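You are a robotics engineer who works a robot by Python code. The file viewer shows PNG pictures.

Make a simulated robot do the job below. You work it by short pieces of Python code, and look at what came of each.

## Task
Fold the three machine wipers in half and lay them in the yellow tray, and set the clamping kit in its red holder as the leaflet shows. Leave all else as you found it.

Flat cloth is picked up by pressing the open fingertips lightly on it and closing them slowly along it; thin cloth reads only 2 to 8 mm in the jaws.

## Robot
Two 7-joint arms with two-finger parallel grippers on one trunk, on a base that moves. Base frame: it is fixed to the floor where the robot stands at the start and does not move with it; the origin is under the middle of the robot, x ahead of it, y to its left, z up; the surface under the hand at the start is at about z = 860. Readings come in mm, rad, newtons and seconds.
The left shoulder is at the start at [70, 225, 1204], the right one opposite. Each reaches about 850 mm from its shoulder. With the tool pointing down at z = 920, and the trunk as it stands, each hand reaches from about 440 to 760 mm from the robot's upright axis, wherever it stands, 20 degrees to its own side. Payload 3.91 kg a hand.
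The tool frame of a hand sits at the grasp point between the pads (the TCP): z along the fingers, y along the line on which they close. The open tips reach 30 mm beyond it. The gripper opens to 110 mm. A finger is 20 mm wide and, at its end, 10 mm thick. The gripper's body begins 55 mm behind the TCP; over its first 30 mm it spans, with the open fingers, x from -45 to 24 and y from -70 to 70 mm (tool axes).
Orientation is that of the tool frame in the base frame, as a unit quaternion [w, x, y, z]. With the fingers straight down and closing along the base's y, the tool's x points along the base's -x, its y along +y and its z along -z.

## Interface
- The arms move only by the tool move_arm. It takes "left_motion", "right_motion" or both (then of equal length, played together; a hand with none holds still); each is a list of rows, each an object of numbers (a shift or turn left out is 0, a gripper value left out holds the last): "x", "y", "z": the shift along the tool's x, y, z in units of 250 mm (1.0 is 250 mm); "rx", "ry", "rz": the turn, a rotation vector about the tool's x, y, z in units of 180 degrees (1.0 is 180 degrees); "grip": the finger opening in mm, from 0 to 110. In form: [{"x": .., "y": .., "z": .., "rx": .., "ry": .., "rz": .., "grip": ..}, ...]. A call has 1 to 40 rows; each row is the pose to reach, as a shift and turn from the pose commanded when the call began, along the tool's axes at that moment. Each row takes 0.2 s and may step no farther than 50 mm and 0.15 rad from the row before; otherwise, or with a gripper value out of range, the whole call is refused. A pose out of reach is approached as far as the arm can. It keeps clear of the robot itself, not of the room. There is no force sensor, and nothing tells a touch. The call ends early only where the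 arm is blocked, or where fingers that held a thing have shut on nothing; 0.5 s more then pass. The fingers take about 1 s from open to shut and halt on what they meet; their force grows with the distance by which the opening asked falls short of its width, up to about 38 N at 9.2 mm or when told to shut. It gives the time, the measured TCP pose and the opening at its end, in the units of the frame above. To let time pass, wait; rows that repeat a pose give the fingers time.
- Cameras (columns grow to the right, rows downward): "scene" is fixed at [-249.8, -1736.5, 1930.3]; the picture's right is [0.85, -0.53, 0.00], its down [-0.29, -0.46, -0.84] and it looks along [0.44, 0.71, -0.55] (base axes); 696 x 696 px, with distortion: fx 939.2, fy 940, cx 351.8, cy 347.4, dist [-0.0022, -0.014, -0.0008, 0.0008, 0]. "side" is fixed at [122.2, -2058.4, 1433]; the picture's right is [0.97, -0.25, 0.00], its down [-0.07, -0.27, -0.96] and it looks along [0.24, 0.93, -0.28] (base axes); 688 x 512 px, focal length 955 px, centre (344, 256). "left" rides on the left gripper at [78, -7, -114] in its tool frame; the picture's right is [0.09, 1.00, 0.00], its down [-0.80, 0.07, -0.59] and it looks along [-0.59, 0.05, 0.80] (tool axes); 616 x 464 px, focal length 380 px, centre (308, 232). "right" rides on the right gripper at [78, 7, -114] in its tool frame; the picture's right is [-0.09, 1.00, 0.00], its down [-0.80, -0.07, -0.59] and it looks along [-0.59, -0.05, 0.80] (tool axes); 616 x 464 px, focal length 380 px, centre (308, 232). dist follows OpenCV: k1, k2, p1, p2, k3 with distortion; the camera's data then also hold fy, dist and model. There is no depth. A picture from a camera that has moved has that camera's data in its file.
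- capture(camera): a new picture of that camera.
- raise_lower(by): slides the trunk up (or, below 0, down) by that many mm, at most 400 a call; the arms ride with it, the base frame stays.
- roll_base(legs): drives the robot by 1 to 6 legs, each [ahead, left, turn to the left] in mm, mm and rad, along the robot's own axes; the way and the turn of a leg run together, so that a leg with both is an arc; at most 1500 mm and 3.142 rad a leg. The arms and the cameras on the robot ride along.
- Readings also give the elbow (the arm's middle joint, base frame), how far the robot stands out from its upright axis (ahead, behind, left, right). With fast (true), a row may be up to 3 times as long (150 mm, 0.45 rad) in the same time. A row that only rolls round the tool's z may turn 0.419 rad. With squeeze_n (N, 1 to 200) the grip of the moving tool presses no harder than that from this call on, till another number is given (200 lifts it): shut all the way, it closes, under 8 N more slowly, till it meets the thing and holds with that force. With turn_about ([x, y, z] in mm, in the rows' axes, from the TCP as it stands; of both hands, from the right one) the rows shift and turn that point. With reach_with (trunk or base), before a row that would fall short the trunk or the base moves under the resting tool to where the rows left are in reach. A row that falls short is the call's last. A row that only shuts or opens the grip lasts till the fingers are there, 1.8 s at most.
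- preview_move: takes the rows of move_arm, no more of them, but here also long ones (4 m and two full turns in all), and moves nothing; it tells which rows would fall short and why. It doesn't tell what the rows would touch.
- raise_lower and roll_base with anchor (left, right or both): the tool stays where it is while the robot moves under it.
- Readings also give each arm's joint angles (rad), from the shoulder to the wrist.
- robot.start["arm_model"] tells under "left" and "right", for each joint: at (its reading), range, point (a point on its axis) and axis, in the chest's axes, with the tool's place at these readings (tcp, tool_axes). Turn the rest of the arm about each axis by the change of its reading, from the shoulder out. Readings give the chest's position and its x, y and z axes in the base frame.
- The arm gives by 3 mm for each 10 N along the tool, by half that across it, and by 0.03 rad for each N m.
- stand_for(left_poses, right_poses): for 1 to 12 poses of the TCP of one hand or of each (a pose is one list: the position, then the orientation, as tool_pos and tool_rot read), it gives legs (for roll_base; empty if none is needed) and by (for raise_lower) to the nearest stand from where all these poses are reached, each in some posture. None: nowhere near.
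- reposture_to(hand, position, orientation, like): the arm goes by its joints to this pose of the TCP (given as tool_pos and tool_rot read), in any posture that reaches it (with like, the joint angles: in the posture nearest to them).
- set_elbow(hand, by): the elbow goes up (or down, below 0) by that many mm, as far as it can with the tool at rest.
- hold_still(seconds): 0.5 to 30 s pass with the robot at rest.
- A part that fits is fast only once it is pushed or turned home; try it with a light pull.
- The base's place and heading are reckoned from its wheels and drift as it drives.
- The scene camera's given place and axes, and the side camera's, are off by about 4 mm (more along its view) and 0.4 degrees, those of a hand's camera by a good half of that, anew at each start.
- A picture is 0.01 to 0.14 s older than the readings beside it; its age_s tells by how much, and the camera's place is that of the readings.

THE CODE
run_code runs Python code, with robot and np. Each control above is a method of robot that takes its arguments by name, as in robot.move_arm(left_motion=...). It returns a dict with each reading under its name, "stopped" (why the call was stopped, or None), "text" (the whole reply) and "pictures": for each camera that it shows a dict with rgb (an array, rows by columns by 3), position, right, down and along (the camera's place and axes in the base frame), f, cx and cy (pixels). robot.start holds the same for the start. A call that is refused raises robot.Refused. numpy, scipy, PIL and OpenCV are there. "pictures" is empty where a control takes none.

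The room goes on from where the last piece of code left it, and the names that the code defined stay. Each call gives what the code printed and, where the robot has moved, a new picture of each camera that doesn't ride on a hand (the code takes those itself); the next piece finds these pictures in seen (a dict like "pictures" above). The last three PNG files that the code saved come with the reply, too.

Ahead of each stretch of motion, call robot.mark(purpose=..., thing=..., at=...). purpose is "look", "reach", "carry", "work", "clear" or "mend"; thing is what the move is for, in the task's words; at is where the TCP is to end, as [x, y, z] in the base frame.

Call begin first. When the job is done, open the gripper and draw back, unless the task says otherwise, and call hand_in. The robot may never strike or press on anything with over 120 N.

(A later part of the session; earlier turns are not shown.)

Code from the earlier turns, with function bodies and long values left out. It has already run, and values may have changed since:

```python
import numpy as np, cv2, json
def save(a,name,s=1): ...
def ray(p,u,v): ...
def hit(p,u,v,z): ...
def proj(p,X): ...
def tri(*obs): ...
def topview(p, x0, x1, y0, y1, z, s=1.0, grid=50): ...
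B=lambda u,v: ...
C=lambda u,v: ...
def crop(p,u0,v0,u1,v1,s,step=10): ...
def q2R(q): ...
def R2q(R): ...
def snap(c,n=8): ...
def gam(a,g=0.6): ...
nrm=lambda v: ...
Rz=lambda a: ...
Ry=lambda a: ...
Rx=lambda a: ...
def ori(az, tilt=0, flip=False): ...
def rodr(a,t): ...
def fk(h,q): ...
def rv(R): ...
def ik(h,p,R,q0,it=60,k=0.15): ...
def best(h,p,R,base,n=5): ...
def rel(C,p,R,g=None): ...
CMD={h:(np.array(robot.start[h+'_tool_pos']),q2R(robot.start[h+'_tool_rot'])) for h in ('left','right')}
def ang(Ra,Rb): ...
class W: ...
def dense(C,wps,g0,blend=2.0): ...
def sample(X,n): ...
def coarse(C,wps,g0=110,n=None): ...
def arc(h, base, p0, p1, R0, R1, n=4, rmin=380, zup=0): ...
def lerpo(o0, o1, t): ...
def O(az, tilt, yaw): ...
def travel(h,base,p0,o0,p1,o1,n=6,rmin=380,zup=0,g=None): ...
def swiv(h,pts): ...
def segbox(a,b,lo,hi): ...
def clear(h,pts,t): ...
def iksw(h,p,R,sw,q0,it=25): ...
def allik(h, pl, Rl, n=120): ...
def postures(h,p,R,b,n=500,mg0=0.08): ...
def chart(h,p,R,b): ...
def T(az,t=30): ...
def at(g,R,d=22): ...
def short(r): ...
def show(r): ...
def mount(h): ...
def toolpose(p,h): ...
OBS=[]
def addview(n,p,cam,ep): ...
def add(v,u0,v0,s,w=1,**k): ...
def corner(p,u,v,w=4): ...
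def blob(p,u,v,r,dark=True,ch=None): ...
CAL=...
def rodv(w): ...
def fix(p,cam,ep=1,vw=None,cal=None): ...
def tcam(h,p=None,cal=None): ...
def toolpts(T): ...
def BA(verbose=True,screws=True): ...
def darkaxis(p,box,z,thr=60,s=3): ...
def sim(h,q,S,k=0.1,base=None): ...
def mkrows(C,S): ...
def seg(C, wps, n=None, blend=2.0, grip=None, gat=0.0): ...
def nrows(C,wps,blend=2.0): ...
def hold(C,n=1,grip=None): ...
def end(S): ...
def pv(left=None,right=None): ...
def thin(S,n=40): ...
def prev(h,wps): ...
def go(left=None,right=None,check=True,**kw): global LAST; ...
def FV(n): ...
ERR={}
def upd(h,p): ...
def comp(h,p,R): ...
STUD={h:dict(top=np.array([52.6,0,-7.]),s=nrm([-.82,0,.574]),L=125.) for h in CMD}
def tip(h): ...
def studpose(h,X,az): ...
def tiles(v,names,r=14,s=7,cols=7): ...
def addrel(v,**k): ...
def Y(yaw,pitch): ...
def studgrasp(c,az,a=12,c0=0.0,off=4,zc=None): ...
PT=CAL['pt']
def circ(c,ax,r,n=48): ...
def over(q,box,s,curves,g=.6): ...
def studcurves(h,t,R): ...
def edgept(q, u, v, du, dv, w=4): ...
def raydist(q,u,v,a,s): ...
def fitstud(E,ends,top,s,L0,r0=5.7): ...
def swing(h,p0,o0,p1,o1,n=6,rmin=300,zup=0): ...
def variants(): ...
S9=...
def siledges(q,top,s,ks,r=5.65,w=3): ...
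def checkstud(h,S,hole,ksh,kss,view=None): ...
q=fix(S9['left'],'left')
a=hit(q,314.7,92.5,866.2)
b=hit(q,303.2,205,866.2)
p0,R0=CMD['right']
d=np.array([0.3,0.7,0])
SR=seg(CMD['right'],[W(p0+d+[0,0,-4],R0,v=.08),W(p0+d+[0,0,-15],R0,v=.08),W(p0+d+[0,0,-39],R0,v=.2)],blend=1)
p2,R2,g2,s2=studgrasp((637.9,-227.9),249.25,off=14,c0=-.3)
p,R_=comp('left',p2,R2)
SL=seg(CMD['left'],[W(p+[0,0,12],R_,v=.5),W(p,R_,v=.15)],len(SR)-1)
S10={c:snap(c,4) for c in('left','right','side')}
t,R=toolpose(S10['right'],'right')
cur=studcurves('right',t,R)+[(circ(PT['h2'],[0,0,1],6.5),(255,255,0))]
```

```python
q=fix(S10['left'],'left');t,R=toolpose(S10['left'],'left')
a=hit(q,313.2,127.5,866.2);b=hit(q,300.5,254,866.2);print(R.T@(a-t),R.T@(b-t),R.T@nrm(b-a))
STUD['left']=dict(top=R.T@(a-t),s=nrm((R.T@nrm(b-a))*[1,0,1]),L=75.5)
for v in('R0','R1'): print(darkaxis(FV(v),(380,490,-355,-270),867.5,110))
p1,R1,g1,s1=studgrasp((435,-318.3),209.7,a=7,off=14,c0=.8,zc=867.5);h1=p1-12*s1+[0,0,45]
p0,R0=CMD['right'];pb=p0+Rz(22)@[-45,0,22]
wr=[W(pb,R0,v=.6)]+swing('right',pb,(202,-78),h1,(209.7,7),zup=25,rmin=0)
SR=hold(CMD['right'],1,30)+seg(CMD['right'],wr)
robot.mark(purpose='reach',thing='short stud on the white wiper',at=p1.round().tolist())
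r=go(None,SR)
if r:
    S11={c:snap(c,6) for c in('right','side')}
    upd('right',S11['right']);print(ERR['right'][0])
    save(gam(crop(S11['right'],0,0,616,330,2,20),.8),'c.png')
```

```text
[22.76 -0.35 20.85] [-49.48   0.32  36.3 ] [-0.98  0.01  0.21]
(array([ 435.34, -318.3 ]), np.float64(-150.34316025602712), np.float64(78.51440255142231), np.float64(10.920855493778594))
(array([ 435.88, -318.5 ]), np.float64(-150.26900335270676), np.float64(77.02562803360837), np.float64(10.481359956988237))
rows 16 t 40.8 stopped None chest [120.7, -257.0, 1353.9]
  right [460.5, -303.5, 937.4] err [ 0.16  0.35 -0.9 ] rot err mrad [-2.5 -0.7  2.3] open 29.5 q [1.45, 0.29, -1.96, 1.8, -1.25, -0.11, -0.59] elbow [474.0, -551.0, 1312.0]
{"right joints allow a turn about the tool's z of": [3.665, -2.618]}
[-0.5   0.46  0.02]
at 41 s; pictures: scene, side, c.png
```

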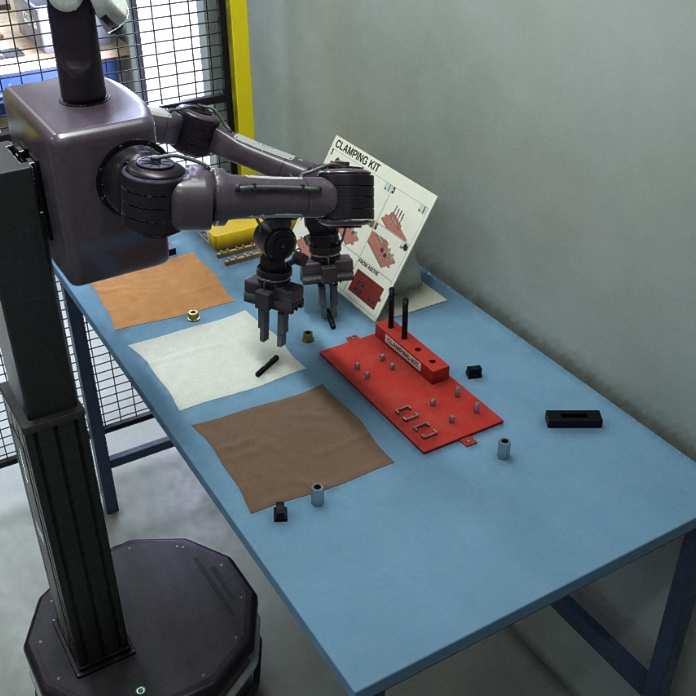

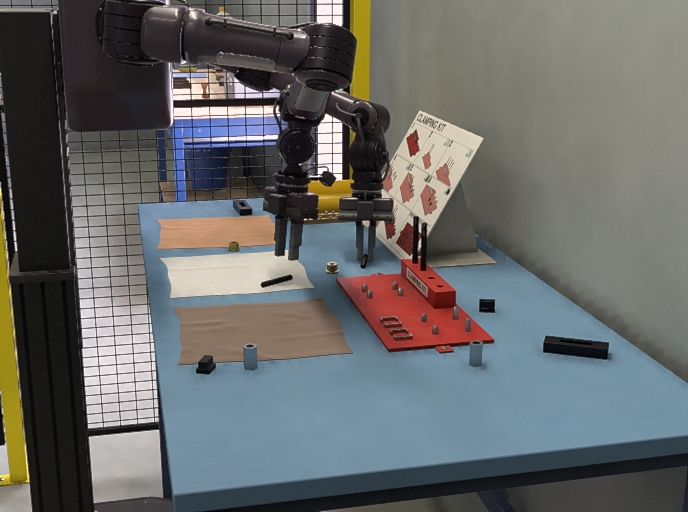

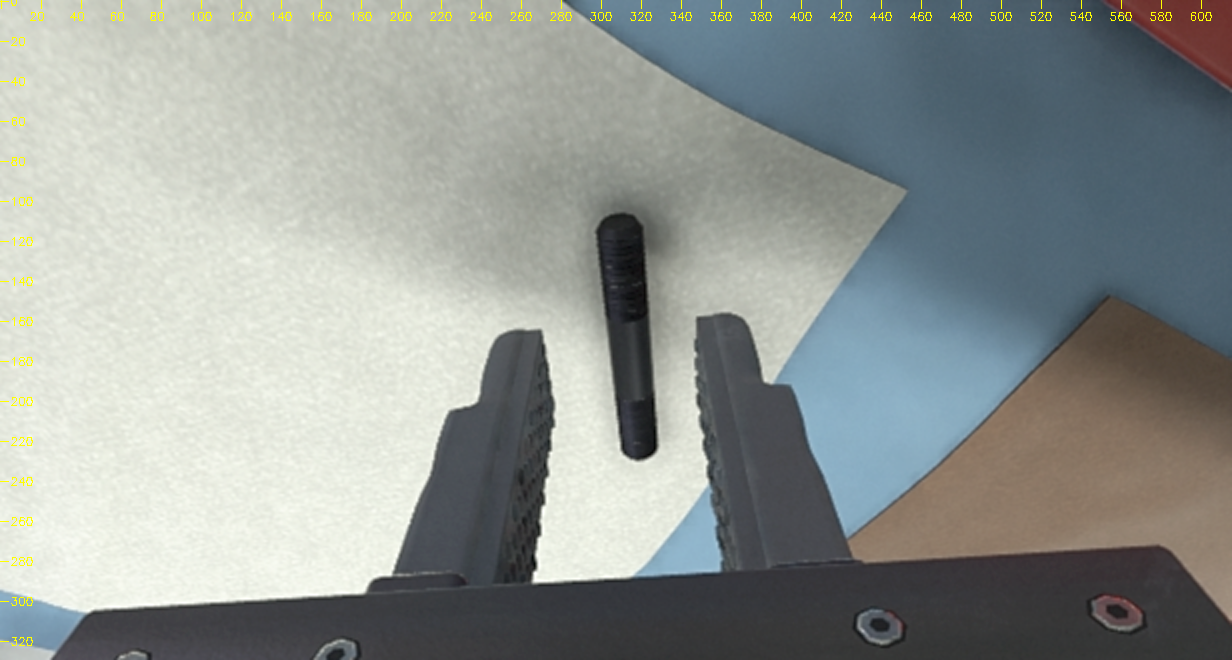

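```python
addview('R11',S11['right'],'right',1)
OBS.append(['R11','wh1',*corner(S11['right'],453,94.5,6),1]);OBS.append(['R11','br1',*corner(S11['right'],554,147,6),1])
c=BA();PT=CAL['pt'];print(c['vw']['R11'],PT['wh1'],PT['br1'],{n:PT[n] for n in('h3','h4')})
for z in(865,867,869):
    print(z,[darkaxis(FV(v),(380,490,-355,-270),z,100)[0] for v in('R11','R0','R1','L1')],darkaxis(FV('R11'),(380,490,-355,-270),z,100)[1:])
qs=fix(S11['side'],'side');save(over(qs,(250,268,305,295),20,[(circ(np.array([435.5,-318.3,867.3])+k*(Rz(29.7)@[1,0,0]),Rz(29.7)@[1,0,0],5.8),(0,255,0)) for k in(-36,0,36)]),'a.png')
```

```text
rms 0.24 big [('sd', 'co1', [-0.1, -1.5]), ('right', 'sc0', [0.2, 1.4])]
left [-0.12  2.13  4.42 -0.85 -0.67 -1.33] sd [0.16 0.33 0.47 1.25 0.91 0.67]
right [-0.34 -1.34  1.7   0.12 -5.01 -2.56] sd [0.14 0.32 0.47 1.07 0.8  0.81]
scene [ 3.8  -1.63  0.08 -0.93  1.09  3.11] sd [2.5  2.42 2.27 1.31 1.34 1.27]
side [ 4.7  -2.98 -2.42 -1.5  -1.65 -1.32] sd [1.84 1.63 2.36 0.9  1.02 1.22]
ep {0: array([1.3 , 0.25, 0.94])} tool [ 24.63 -65.63  24.91  45.49  56.34  29.98   9.7 ]
[ 0.13  0.   -0.19  0.23 -0.19 -0.08] [ 501.39 -360.91  861.64] [ 500.86 -427.7   862.54] {'h3': array([ 697.69, -471.39,  899.46]), 'h4': array([ 696.76, -521.29,  899.56])}
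865 [array([ 403.24, -294.88]), array([ 436.57, -317.92]), array([ 436.61, -318.27]), array([ 435.6 , -318.88])] (np.float64(-170.2672737087689), np.float64(51.95754774320713), np.float64(21.342209881987046))
867 [array([ 403.95, -294.61]), array([ 435.52, -318.25]), array([ 435.96, -318.47]), array([ 434.93, -317.68])] (np.float64(-170.47089100106524), np.float64(53.225702720744316), np.float64(21.599840075358795))
869 [array([ 404.68, -294.34]), array([ 434.51, -318.56]), array([ 435.23, -318.7 ]), array([ 434.33, -316.46])] (np.float64(-170.81374419737904), np.float64(54.35655257725336), np.float64(21.863867153005838))
at 41 s; pictures: a.png
```

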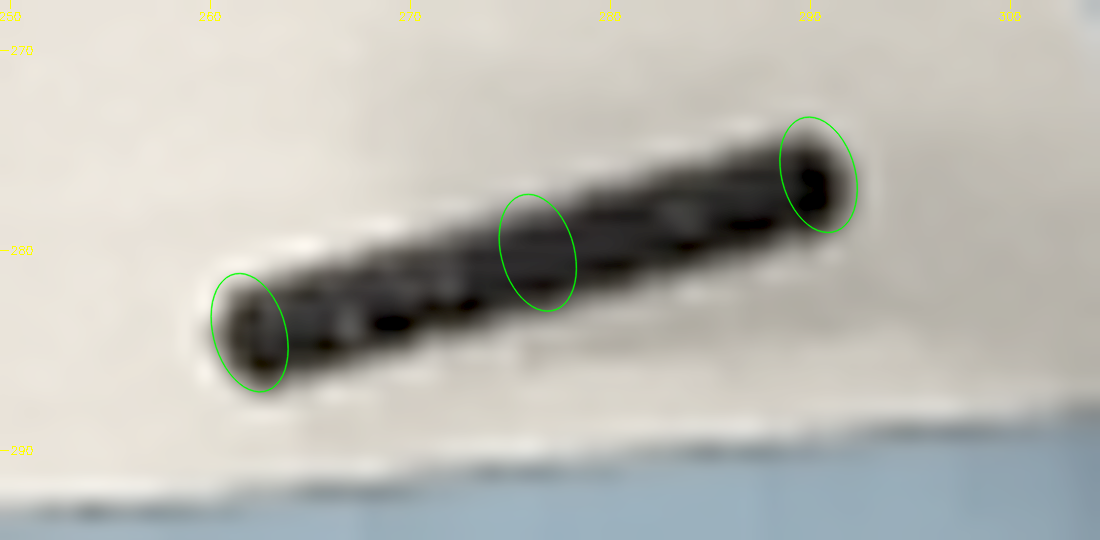

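```python
q=FV('R11');a=hit(q,309.3,110.5,866.7);b=hit(q,318.8,224.5,866.7);c1=(a+b)/2;az1=np.degrees(np.arctan2(*(b-a)[1::-1]))%360;print(a,b,c1,az1)
p1,R1,g1,s1=studgrasp(c1,az1,a=8,off=17,c0=.7,zc=866.7);p,R_=comp('right',p1,R1)
SR=seg(CMD['right'],[W(p+[0,0,12],R_,v=.5),W(p,R_,v=.15)],grip=21)
robot.mark(purpose='reach',thing='short stud on the white wiper',at=p1.round().tolist())
r=go(None,SR+hold(end(SR))+hold(end(SR),1,0))
S12={c:snap(c,4) for c in('right','side')}
t,R=upd('right',S12['right']);print(t-p1)
save(np.hstack([gam(crop(S12['right'],250,60,380,285,4)),gam(crop(S12['side'],250,240,325,300,15))]),'a.png')
```

```text
[ 467.31 -299.99  866.7 ] [ 402.46 -336.43  866.7 ] [ 434.88 -318.21  866.7 ] 209.33723832324952
rows 8 t 43.3 stopped None chest [120.6, -256.8, 1353.9]
  right [453.0, -307.7, 892.3] err [-0.36  0.86 -0.18] rot err mrad [-1.5 -1.8  1.9] open 10.4 q [1.36, 0.27, -2.02, 1.72, -1.18, -0.16, -0.64] elbow [470.0, -544.0, 1285.0]
{"right joints allow a turn about the tool's z of": [3.665, -2.618]}
[-0.4   0.48  0.84]
at 43 s; pictures: scene, side, a.png
```

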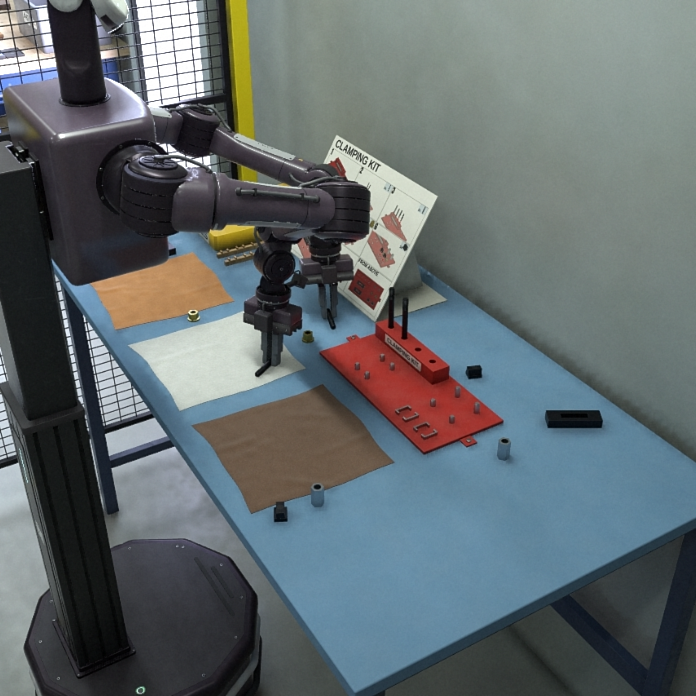

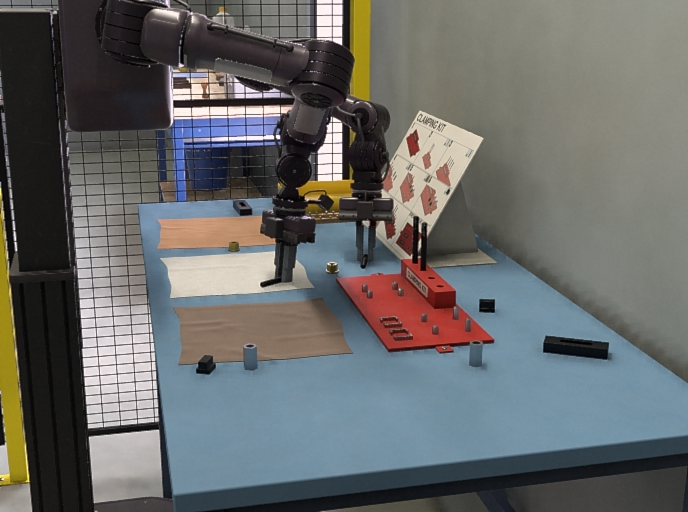

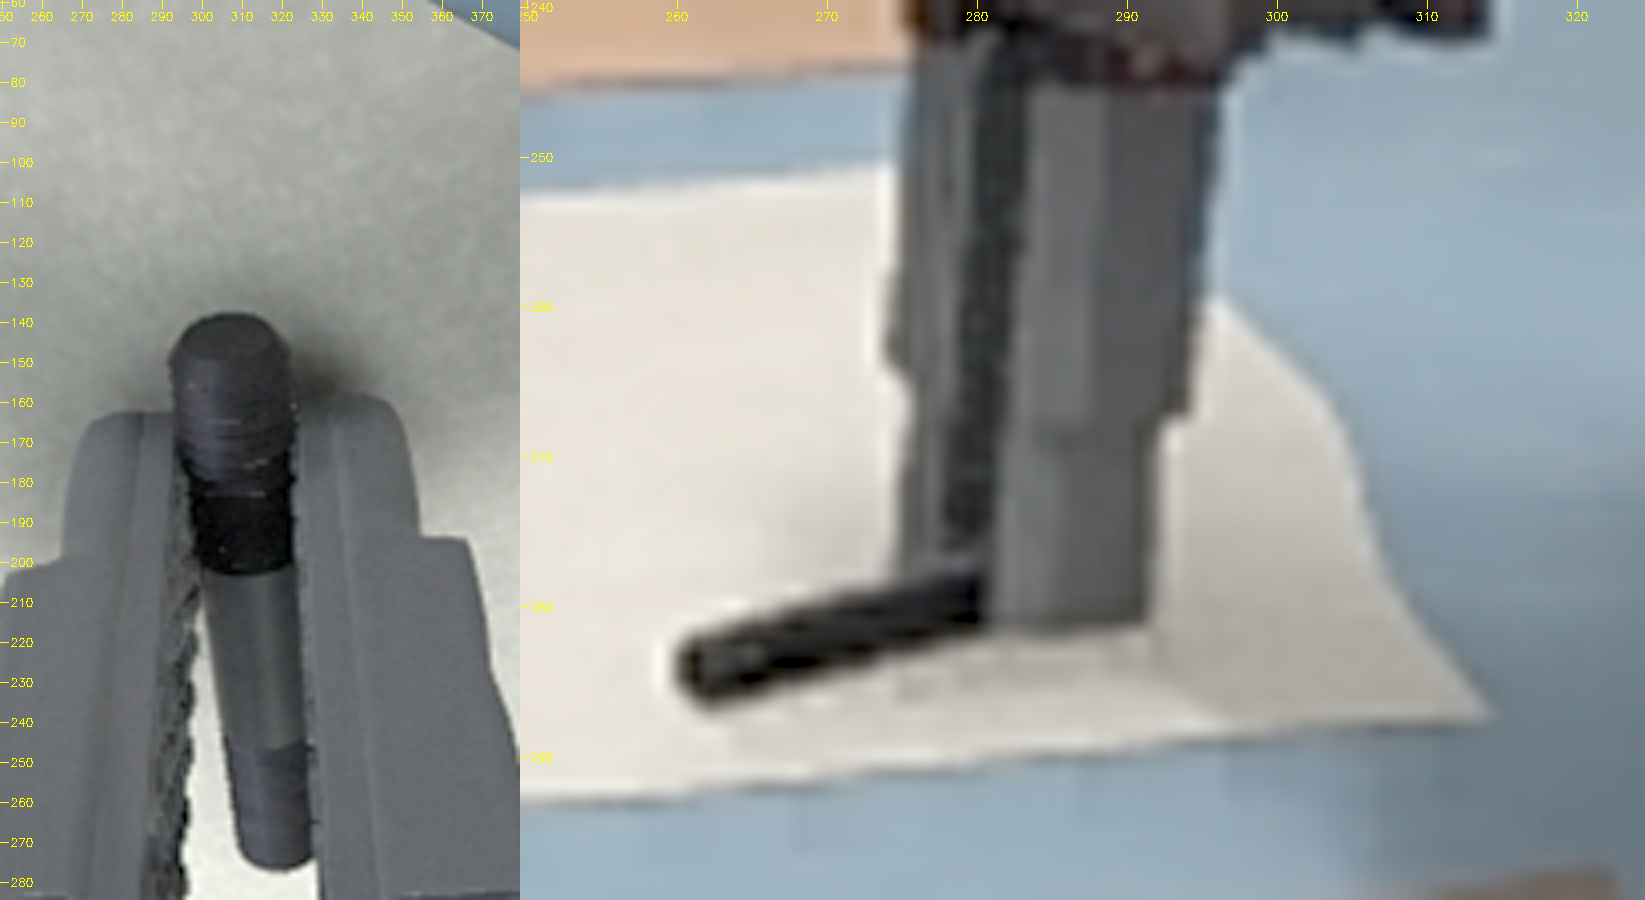

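```python
q=fix(S12['right'],'right');t,R=toolpose(S12['right'],'right')
a=hit(q,308,143.5,866.7);b=hit(q,318.5,271,866.7);print(R.T@(a-t),R.T@(b-t),R.T@nrm(b-a))
STUD['right']=dict(top=R.T@(a-t),s=nrm((R.T@nrm(b-a))*[1,0,1]),L=75.5)
az=20;pr,Rr,tr=studpose('right',PT['h4']+[0,0,11],az);print(pr,tr)
up=CMD['right'][0]+[0,0,50]
wr=[W(up,CMD['right'][1],v=.4)]+swing('right',up,(az1,8),pr+Rz(az)@[-30,0,15],(180+az,-tr),zup=15,rmin=0)+[W(pr,Rr,v=.4)]
for w in wr[1:-1]: w.v=.85
SR=seg(CMD['right'],wr)
print(min((p+R@tip('right'))[2] for p,R,g in SR[4:]))
robot.mark(purpose='carry',thing='short stud',at=pr.round().tolist())
r=go(None,SR)
if r:
    S13={c:snap(c,6) for c in('right','side')}
    upd('right',S13['right']);print(ERR['right'][0])
    tp,x,t,R=checkstud('right',S13,PT['h4'],[5,8,45,50],[40,47,54,61,68])
    save(gam(crop(S13['right'],0,0,616,330,2,20),.8),'c.png')
```

```text
[19.71  0.55 24.16] [-54.93  -0.66  34.55] [-0.99 -0.02  0.14]
[ 671.54 -529.89  969.87] 82.07055808727583
910.55529417257
rows 21 t 47.8 stopped None chest [120.4, -258.8, 1353.7]
  right [671.9, -530.6, 969.3] err [ 0.36 -0.71 -0.57] rot err mrad [ 1.5 -0.2  1.2] open 10.4 q [0.96, 1.03, -2.08, 1.54, 0.95, -0.12, -1.83] elbow [316.0, -731.0, 1249.0]
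{"right joints allow a turn about the tool's z of": [5.061, -1.222]}
[ 0.04 -0.57 -0.35]
res [ 1.1  0.8  0.8  1.5  2.7 -0.6 -3.4 -0.6  0.4 -1.   0.2 -0.8 -1.3 -0.7 -1.4 -1.  -1.6 -0.8  0.3 -0.3  0. ]
model tip [ 696.69 -521.75  910.18] fit tip [ 696.04 -521.03  910.97] lean mrad [10.63 10.34] r 5.601532656480468 hole [ 696.76 -521.29  899.56] tool top [20.28 -0.06 22.6 ] [-0.99 -0.    0.15]
side centre [np.float64(-0.5), np.float64(-0.5), np.float64(-0.65), np.float64(-0.6), np.float64(-0.6)]
at 48 s; pictures: scene, side, a.png, c.png
```

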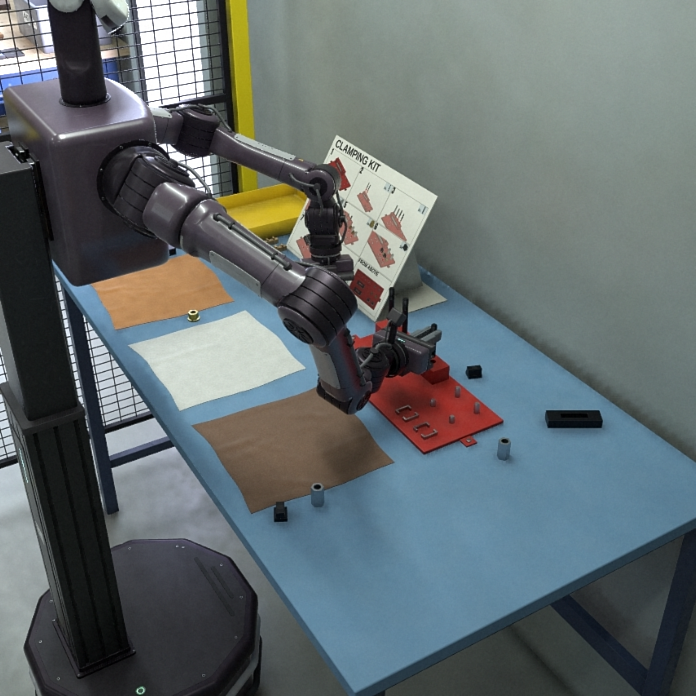

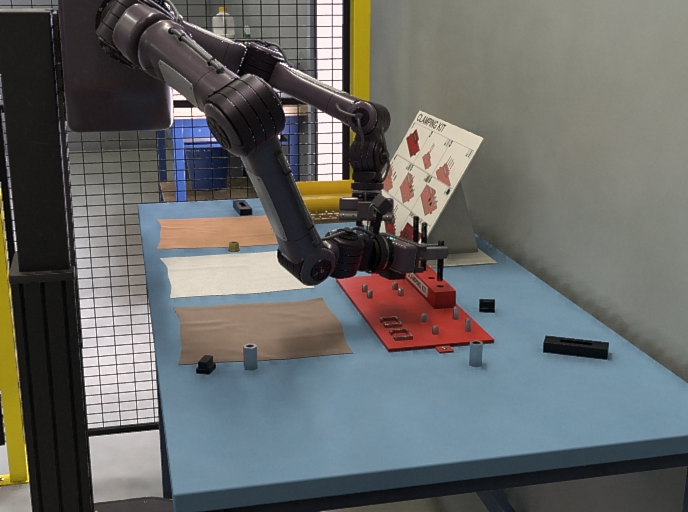

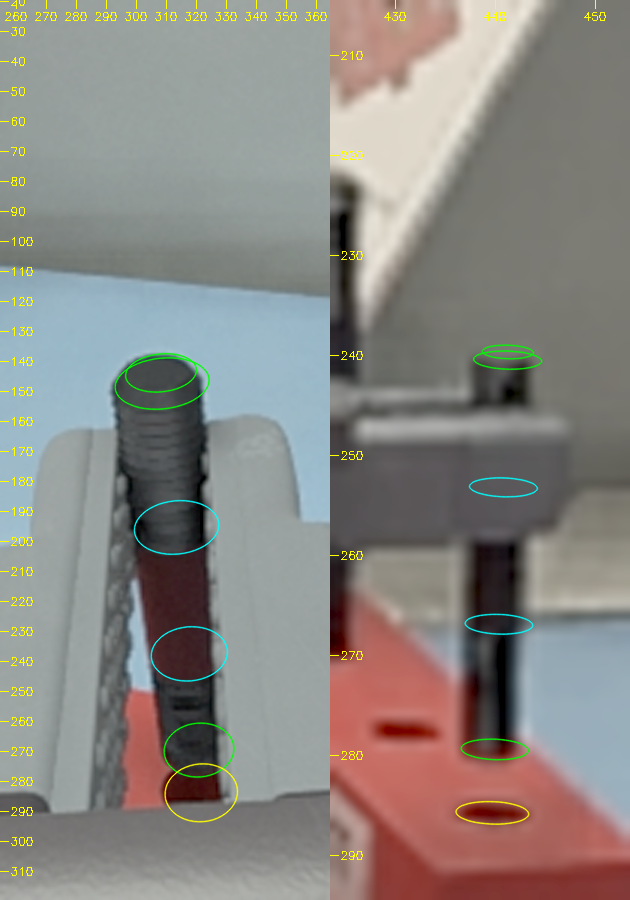

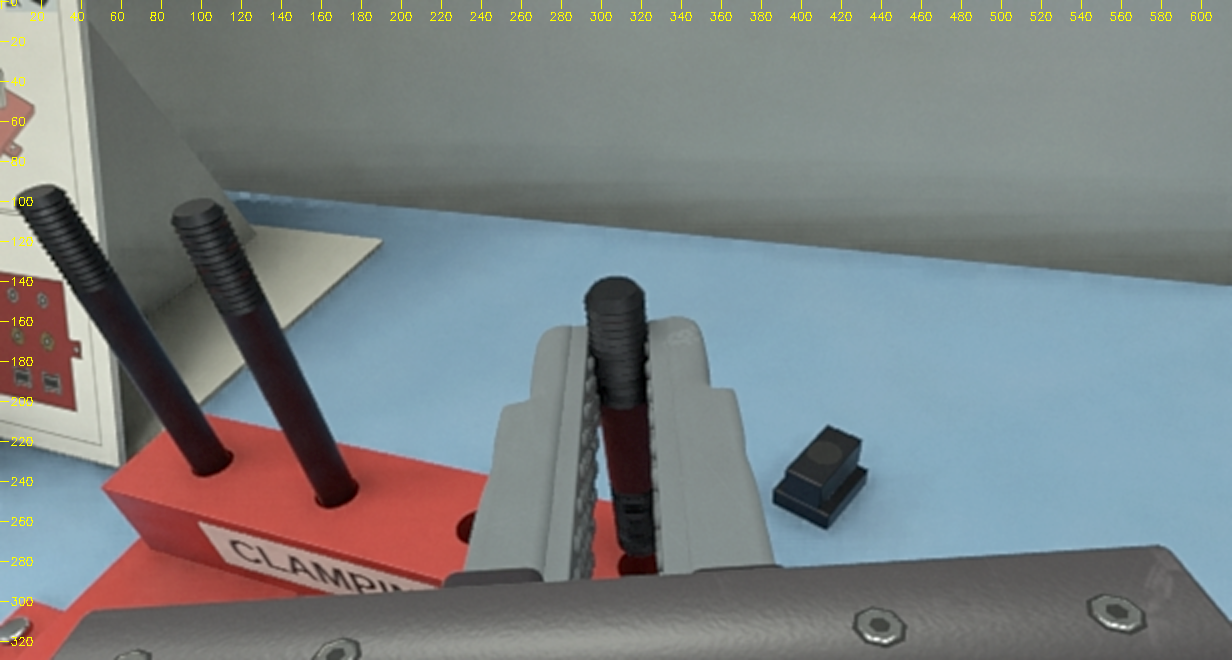

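```python
p0,R0=CMD['right'];d=np.array([0.8,0.,0])
SR=seg(CMD['right'],[W(p0+d+[0,0,-5],R0,v=.08),W(p0+d+[0,0,-16],R0,v=.08),W(p0+d+[0,0,-37],R0,v=.2)],blend=1)
robot.mark(purpose='carry',thing='short stud into the fourth hole',at=end(SR)[0].round().tolist())
r=go(None,SR)
S14={c:snap(c,4) for c in('right','side')};upd('right',S14['right']);print(ERR['right'][0])
t,R=toolpose(S14['right'],'right');cur=studcurves('right',t,R)+[(circ(PT['h4'],[0,0,1],6.5),(255,255,0))];print(t+R@tip('right'))
save(np.hstack([over(fix(S14['right'],'right'),(255,20,365,320),3,cur),over(fix(S14['side'],'side'),(424,215,454,305),10,cur)]),'a.png')
# hexagon headings of the nuts, from the pictures so far
print({n:PT[n] for n in('co1','co2','fn1','fn2','cp1','cp2','fp1','fp2')})
def tv(q,c,z,r=22,s=9,g=.7): return gam(topview(q,c[0]-r,c[0]+r,c[1]-r,c[1]+r,z,s,10),g)
save(np.vstack([np.hstack([tv(FV('R3'),PT['co1'],PT['co1'][2]),tv(FV('R6'),PT['co2'],PT['co2'][2]),tv(FV('R2'),PT['co2'],PT['co2'][2])]),np.hstack([tv(FV('L0'),PT['fn1'],PT['fn1'][2]),tv(FV('L2'),PT['fn2'],PT['fn2'][2]),tv(FV('R0'),PT['fn2'],PT['fn2'][2])])]),'b.png')
```

```text
rows 8 t 49.8 stopped None chest [120.4, -258.8, 1354.0]
  right [673.1, -529.8, 932.1] err [ 0.76  0.09 -0.77] rot err mrad [ 1.5 -0.2  1.2] open 10.4 q [0.89, 0.92, -2.09, 1.38, 1.01, -0.11, -1.78] elbow [329.0, -711.0, 1224.0]
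{"right joints allow a turn about the tool's z of": [6.283, -1.396]}
[ 0.55  0.28 -0.61]
[ 698.01 -520.87  872.93]
{'co1': array([ 321.91, -715.78,  896.1 ]), 'co2': array([ 659.92, -786.51,  896.26]), 'fn1': array([387.59, -62.27, 878.56]), 'fn2': array([ 558.21, -268.76,  877.9 ]), 'cp1': array([ 694.82, -606.33,  889.11]), 'cp2': array([ 693.79, -666.25,  889.09]), 'fp1': array([ 637.9 , -605.24,  881.36]), 'fp2': array([ 636.87, -665.31,  881.45])}
Traceback (most recent call last):
  File "code43", line 12, in <module>
    save(np.vstack([np.hstack([tv(FV('R3'),PT['co1'],PT['co1'][2]),tv(FV('R6'),PT['co2'],PT['co2'][2]),tv(FV('R2'),PT['co2'],PT['co2'][2])]),np.hstack([tv(FV('L0'),PT['fn1'],PT['fn1'][2]),tv(FV('L2'),PT['fn2'],PT['fn2'][2]),tv(FV('R0'),PT['fn2'],PT['fn2'][2])])]),'b.png')
         ~~~~~~~~~^^^^^^^^^^^^^^^^^^^^^^^^^^^^^^^^^^^^^^^^^^^^^^^^^^^^^^^^^^^^^^^^^^^^^^^^^^^^^^^^^^^^^^^^^^^^^^^^^^^^^^^^^^^^^^^^^^^^^^^^^^^^^^^^^^^^^^^^^^^^^^^^^^^^^^^^^^^^^^^^^^^^^^^^^^^^^^^^^^^^^^^^^^^^^^^^^^^^^^^^^^^^^^^^^^^^^^^^^^^^^^^^^^^^^^^^^^^^^^^^^^^^^
ValueError: all the input array dimensions except for the concatenation axis must match exactly, but along dimension 1, the array at index 0 has size 1188 and the array at index 1 has size 1189
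at 50 s; pictures: scene, side, a.png
```

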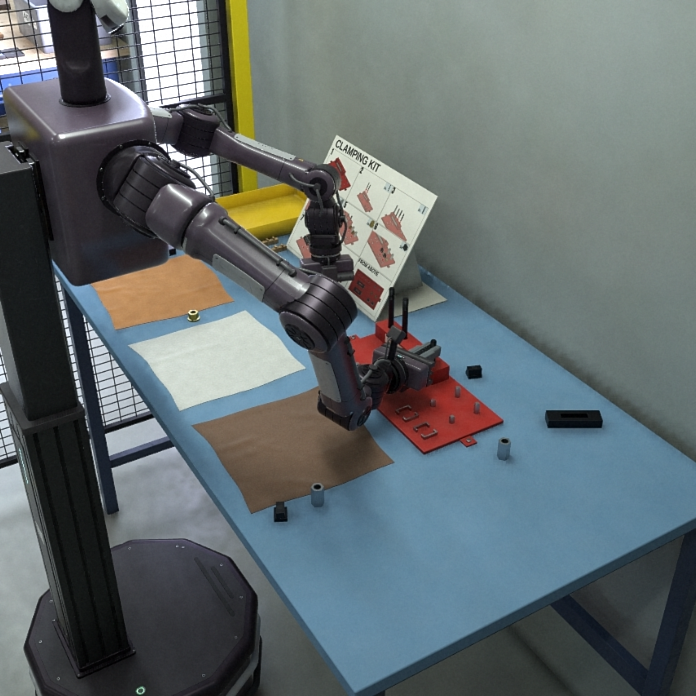

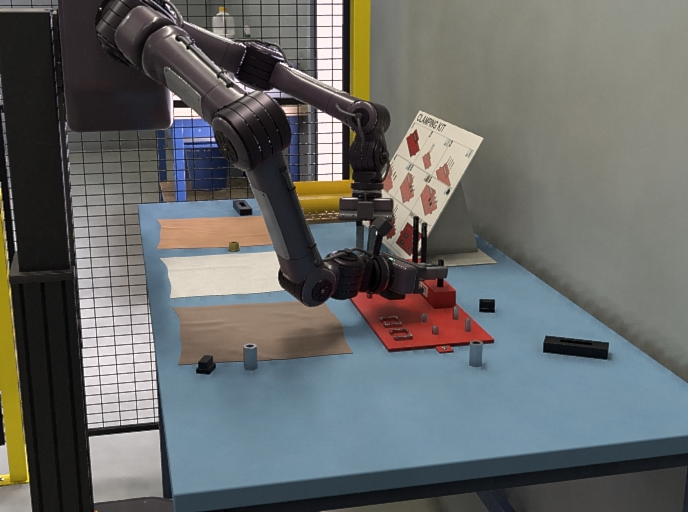

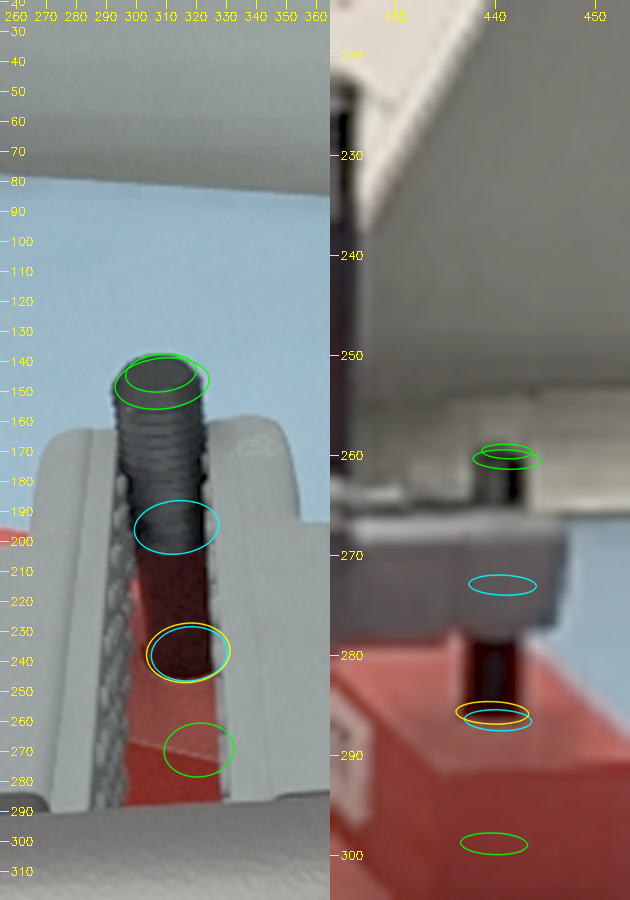

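```python
def tv(q,c,z,r=22,s=9,g=.7): return gam(topview(q,c[0]-r,c[0]+r,c[1]-r,c[1]+r,z,s,10),g)[:2*r*s,:2*r*s]
def hexfit(q,c,z,af=19):
    # heading of a flat's normal (mod 60) and size, by edge strength in the top face's plane
    from scipy.ndimage import map_coordinates
    def val(X): uv=proj(q,X);return np.stack([map_coordinates(q['rgbf'][...,k],[uv[:,1],uv[:,0]],order=1,mode='nearest') for k in range(3)],1)
    bestv=[]
    t=np.linspace(-4.5,4.5,9)
    for a in np.arange(0,60,1.):
        N=np.array([Rz(a+60*k)@[1,0,0] for k in range(6)]);Tn=np.cross([0,0,1],N)
        for w in np.arange(af-2,af+2.1,.25):
            X=(np.array([c[0],c[1],z])+N[:,None]*w/2+Tn[:,None]*t[None,:,None]).reshape(-1,3);NN=np.repeat(N,9,0)
            bestv.append((np.sqrt(np.linalg.norm(val(X+.5*NN)-val(X-.5*NN),axis=1)).mean(),a,w))
    return max(bestv)
L=[('R3','co1'),('R6','co2'),('R2','co2'),('L0','fn1'),('L2','fn2'),('R0','fn2')]
ims=[tv(FV(v),PT[n],PT[n][2]) for v,n in L]
for v,n in L: print(v,n,hexfit(FV(v),PT[n],PT[n][2]))
save(np.vstack([np.hstack(ims[:3]),np.hstack(ims[3:])]),'b.png')
```

```text
R3 co1 (np.float64(5.300496473221629), np.float64(4.0), np.float64(18.25))
R6 co2 (np.float64(5.033730840490646), np.float64(44.0), np.float64(19.5))
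R2 co2 (np.float64(4.206121156519533), np.float64(37.0), np.float64(19.25))
L0 fn1 (np.float64(5.044243356276161), np.float64(13.0), np.float64(19.25))
L2 fn2 (np.float64(5.460130538473457), np.float64(24.0), np.float64(19.25))
R0 fn2 (np.float64(6.040656434947605), np.float64(26.0), np.float64(19.0))
at 50 s; pictures: b.png
```

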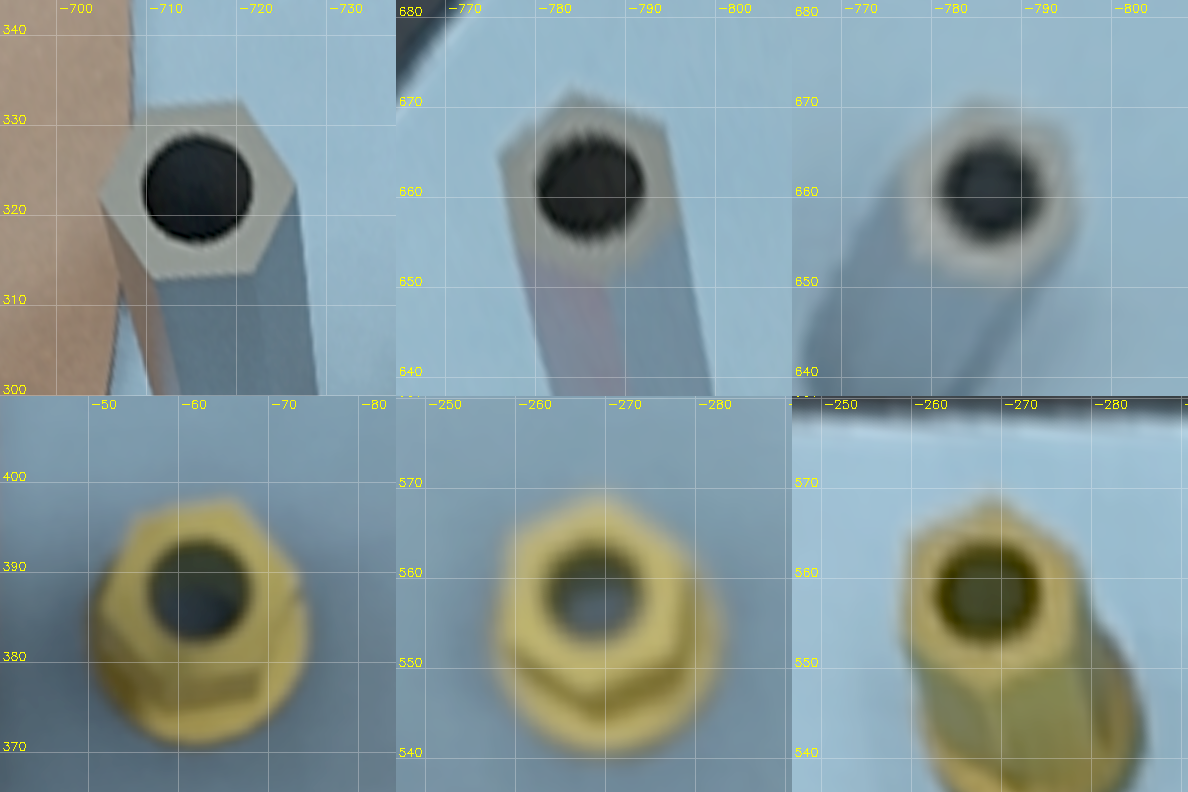

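```python
def boxpts(x,y,z,st=8):
    g=[np.linspace(a,b,max(2,int(abs(b-a)/st)+1)) for a,b in(x,y,z)];P_=np.stack(np.meshgrid(*g,indexing='ij'),-1).reshape(-1,3)
    m=np.zeros(len(P_),bool)
    for i,(a,b) in enumerate((x,y,z)): m|=(P_[:,i]==a)|(P_[:,i]==b)
    return P_[m]
def grippts(o):
    o=o/2+1;out={}
    out['finger']=np.vstack([boxpts((-10,10),sorted((s*o,s*(o+10))),(10,30),5) for s in(1,-1)]+[boxpts((-10,10),sorted((s*o,s*(o+17))),(-45,10),6) for s in(1,-1)])
    w=max(62,o+16);out['body']=np.vstack([boxpts((-25,25),(-w,w),(-100,-50)),boxpts((-46,-20),(-30,30),(-100,-56))])
    out['wrist']=np.vstack([circ([0,0,z],[0,0,1],46,20) for z in range(-230,-99,16)]);out['cam']=boxpts((68,102),(-30,30),(-148,-108),10)
    return out
def sdbox(c,h,R=np.eye(3)):
    def f(X): d=np.abs((X-c)@R)-h;return np.linalg.norm(np.maximum(d,0),axis=1)+np.minimum(d.max(1),0)
    return f
def sdcyl(c,r,top):
    def f(X): a=np.linalg.norm(X[:,:2]-np.array(c)[:2],axis=1)-r;b=X[:,2]-top;return np.hypot(np.maximum(a,0),np.maximum(b,0))+np.minimum(np.maximum(a,b),0)
    return f
HY=np.degrees(np.arctan2(*(PT['h1']-PT['h4'])[1::-1]))-90;print('holder heading',HY)
OB=dict(table=lambda X:X[:,2]-860.3,plate=sdbox(np.array([636,-519.5,863]),np.array([90,190,3.5]),Rz(HY)),block=sdbox(np.array([698.2,-446.4,880]),np.array([20,105,19.5]),Rz(HY)),
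 leaflet=sdbox(np.array([790,-80,990]),np.array([4,213,152]),Ry(30.5)),lstand=sdbox(np.array([850,-80,900]),np.array([60,213,60])),tray=sdbox(np.array([730,302,880]),np.array([166,103,23])),
 strips=sdbox(np.array([640,160,865]),np.array([80,45,15])))
for n in('cf1','cf2','cr1','cr2','fp1','fp2','cp1','cp2'): OB[n]=sdcyl(PT[n],5,PT[n][2])
for n,top in(('h1',993),('h2',993),('h4',943)): OB['stud'+n]=sdcyl(PT[n],6.5,top)
for n,r_ in(('co1',11),('co2',11),('fn1',13),('fn2',13)): OB[n]=sdcyl(PT[n],r_,PT[n][2])
OB.update(T1=sdcyl((250,-713),18,881),T2=sdcyl((769,-560),18,881),cl1=sdbox(np.array([458,292,870]),np.array([19,51,10])),cl2=sdbox(np.array([836,-780,870]),np.array([51,19,10]),Rz(-33)))
def clearance(S,o,skip=(),held=None,n=4):
    res={}
    for i,(p,R,g) in enumerate(S):
        if g is not None and g>0: o=g
        G=grippts(o)
        if held is not None: G['held']=held
        for k,X in G.items():
            Xw=p+X@R.T
            for nme,f in OB.items():
                if nme in skip: continue
                d=f(Xw).min()
                if d<res.get(nme,(1e9,))[0]: res[nme]=(round(float(d),1),k,i+1)
    return sorted(res.items(),key=lambda a:a[1][0])[:n]
def studpts(h): d=STUD[h];return np.vstack([circ(d['top']+d['s']*k,d['s'],6,8) for k in np.linspace(0,d['L'],8)])
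def tp_(G,az,t=30,d=20): R=Y(az+180,-t);return np.array(G,float)-d*R[:,2],R
pc,Rc=tp_([*PT['co2'][:2],886],-49);hc=pc+[0,0,42]
p0,R0=CMD['right'];pb=p0+Rz(20)@[-40,0,35]
SR=hold(CMD['right'],1,30)+seg(CMD['right'],[W(pb,R0,v=.6)]+swing('right',pb,(200,-82),hc,(131,-30),zup=25,rmin=0),grip=40,gat=.6)
az=-25;pl,Rl,tl=studpose('left',PT['h3']+[0,0,11],az)
up=CMD['left'][0]+[-8,0,60];mid=np.array([595,-345,985.])
wl=[W(up,CMD['left'][1],v=.5),W(mid,Y(195,-42)),W(pl+Rz(az)@[-40,0,14],Y(180+az,-tl)),W(pl,Rl,v=.4)]
SL=hold(CMD['left'],5)+seg(CMD['left'],wl,blend=3)
print(len(SL),len(SR),clearance(SR[2:],30),clearance(SL[9:],11,held=studpts('left')))
print(pv(SL,SR+hold(end(SR),len(SL)-len(SR))))
```

```text
holder heading -1.0532429320532088
30 16 [('studh4', (15.6, 'finger', 1)), ('co2', (20.8, 'finger', 14)), ('block', (36.1, 'finger', 1)), ('fp1', (44.1, 'body', 1))] [('block', (11.0, 'held', 21)), ('studh2', (15.8, 'finger', 21)), ('studh4', (29.0, 'finger', 21)), ('studh1', (35.7, 'body', 21))]
left hand would fall short: row 25 (row 25: the arm would meet the robot's body; short by 5.0 mm and 0.035 rad; another posture of the arm reaches the last pose; with reach_with the robot looks for a place from which the rows are in reach)
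at 50 s; pictures: scene, side
```

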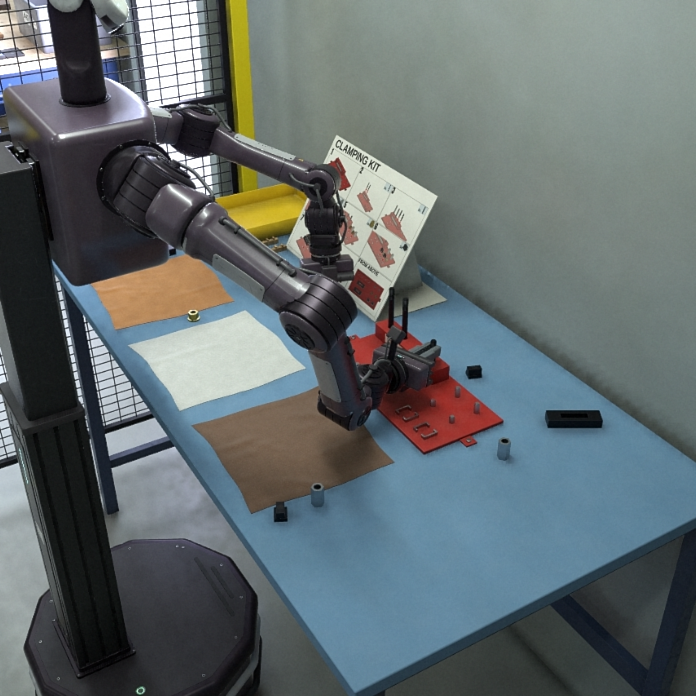

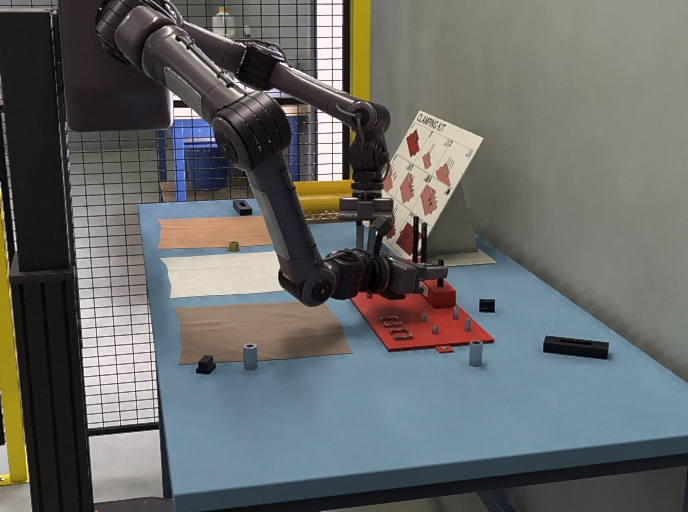

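```python
for az,bk in((-25,22),(-30,25),(-34,25)):
    pl,Rl,tl=studpose('left',PT['h3']+[0,0,11],az)
    up=CMD['left'][0]+[-8,0,60];mid=np.array([605,-345,985.])
    wl=[W(up,CMD['left'][1],v=.5),W(mid,Y(190,-42)),W(pl+Rz(az)@[-bk,0,14],Y(180+az,-tl+4)),W(pl,Rl,v=.4)]
    SL=hold(CMD['left'],5)+seg(CMD['left'],wl,blend=3)
    S_=SL+seg(end(SL),[W(pl+[0,0,-37],Rl)])
    print(az,len(SL),clearance(S_[9:],20,skip=('block',),held=studpts('left')),pv(S_,SR+hold(end(SR),len(S_)-len(SR)))[:140])
```

```text
-25 28 [('plate', (7.0, 'held', 22)), ('studh2', (8.7, 'finger', 15)), ('table', (13.2, 'held', 22)), ('cf2', (20.6, 'body', 22))] left hand would fall short: row 25 (row 25: the arm would meet the robot's body; short by 14.0 mm and 0.087 rad; another posture of the arm 
-30 29 [('plate', (7.0, 'held', 23)), ('studh2', (7.2, 'finger', 16)), ('table', (13.2, 'held', 23)), ('cr1', (20.8, 'body', 23))] OK
-34 29 [('studh2', (5.6, 'finger', 16)), ('plate', (7.0, 'held', 23)), ('table', (13.2, 'held', 23)), ('studh1', (20.0, 'body', 23))] OK
at 50 s; pictures: scene, side
```

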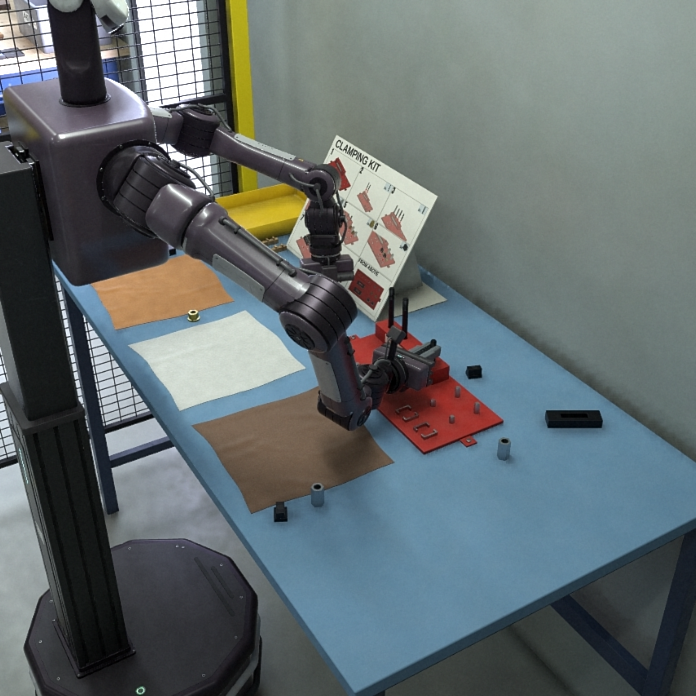

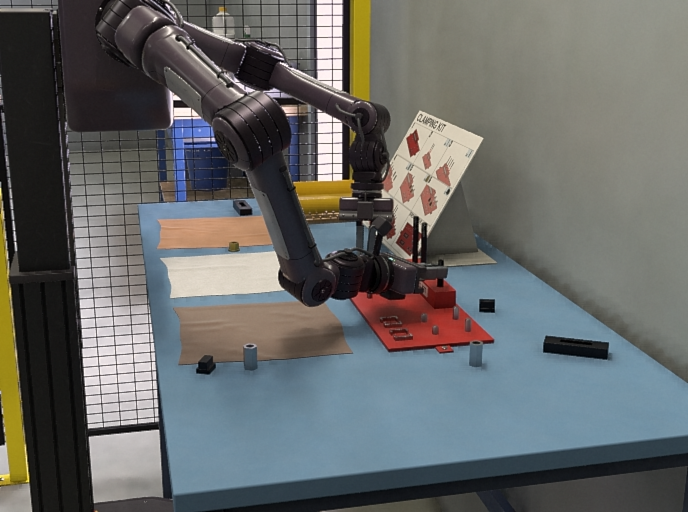

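```python
az,bk=-30,25
pl,Rl,tl=studpose('left',PT['h3']+[0,0,11],az)
wl=[W(up,CMD['left'][1],v=.5),W(mid,Y(190,-42)),W(pl+Rz(az)@[-bk,0,14],Y(180+az,-tl+4)),W(pl,Rl,v=.4)]
SL=hold(CMD['left'],4)+seg(CMD['left'],wl,blend=3)
robot.mark(purpose='carry',thing='last short stud; the other hand lets go and reaches for a coupling nut',at=pl.round().tolist())
r=go(SL,SR)
if r:
    S15={c:snap(c,6) for c in('left','right','side')}
    for h in CMD: upd(h,S15[h]);print(ERR[h][0])
    tp,x,t,R=checkstud('left',S15,PT['h3'],[5,8,45,50],[40,47,54,61,68])
    save(gam(crop(S15['left'],0,0,616,330,2,20),.8),'b.png');save(gam(crop(S15['right'],0,0,616,330,2,20),.8),'c.png')
```

```text
rows 28 t 56.7 stopped None chest [120.1, -261.1, 1353.0]
  left [674.7, -461.0, 968.7] err [-1.04 -1.88  0.63] rot err mrad [1.3 1.6 1.5] open 10.4 q [1.36, -0.3, -2.55, 1.13, 0.3, -0.97, -0.96] elbow [458.0, -131.0, 1277.0]
  right [653.5, -779.6, 944.4] err [ 0.14 -0.63 -0.92] rot err mrad [ 0.4 -1.2 -0.5] open 40.5 q [1.24, 1.17, -1.69, 1.38, -0.84, -0.5, -0.59] elbow [311.0, -751.0, 1307.0]
{"left joints allow a turn about the tool's z of": [2.094, -4.014], "right joints allow a turn about the tool's z of": [3.84, -2.618]}
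[-1.01 -1.08 -0.35]
[-0.43 -0.05 -0.23]
res [ 1.3  1.1  0.9  0.7 -1.6 -1.4 -2.3 -2.3  7.3  3.1  0.1  3.9 -2.5  1.5  4.4 -0.9 -4.1 -1.9  0.3 -1.   0. ]
model tip [ 696.51 -472.43  910.04] fit tip [ 697.   -473.8   911.27] lean mrad [ 33.33 -34.06] r 5.389425914492285 hole [ 697.69 -471.39  899.46] tool top [23.34 -0.28 18.09] [-0.97  0.01  0.26]
side centre [np.float64(0.1), np.float64(-0.6), np.float64(-0.45), np.float64(0.75), np.float64(0.1)]
at 57 s; pictures: scene, side, a.png, b.png, c.png
```

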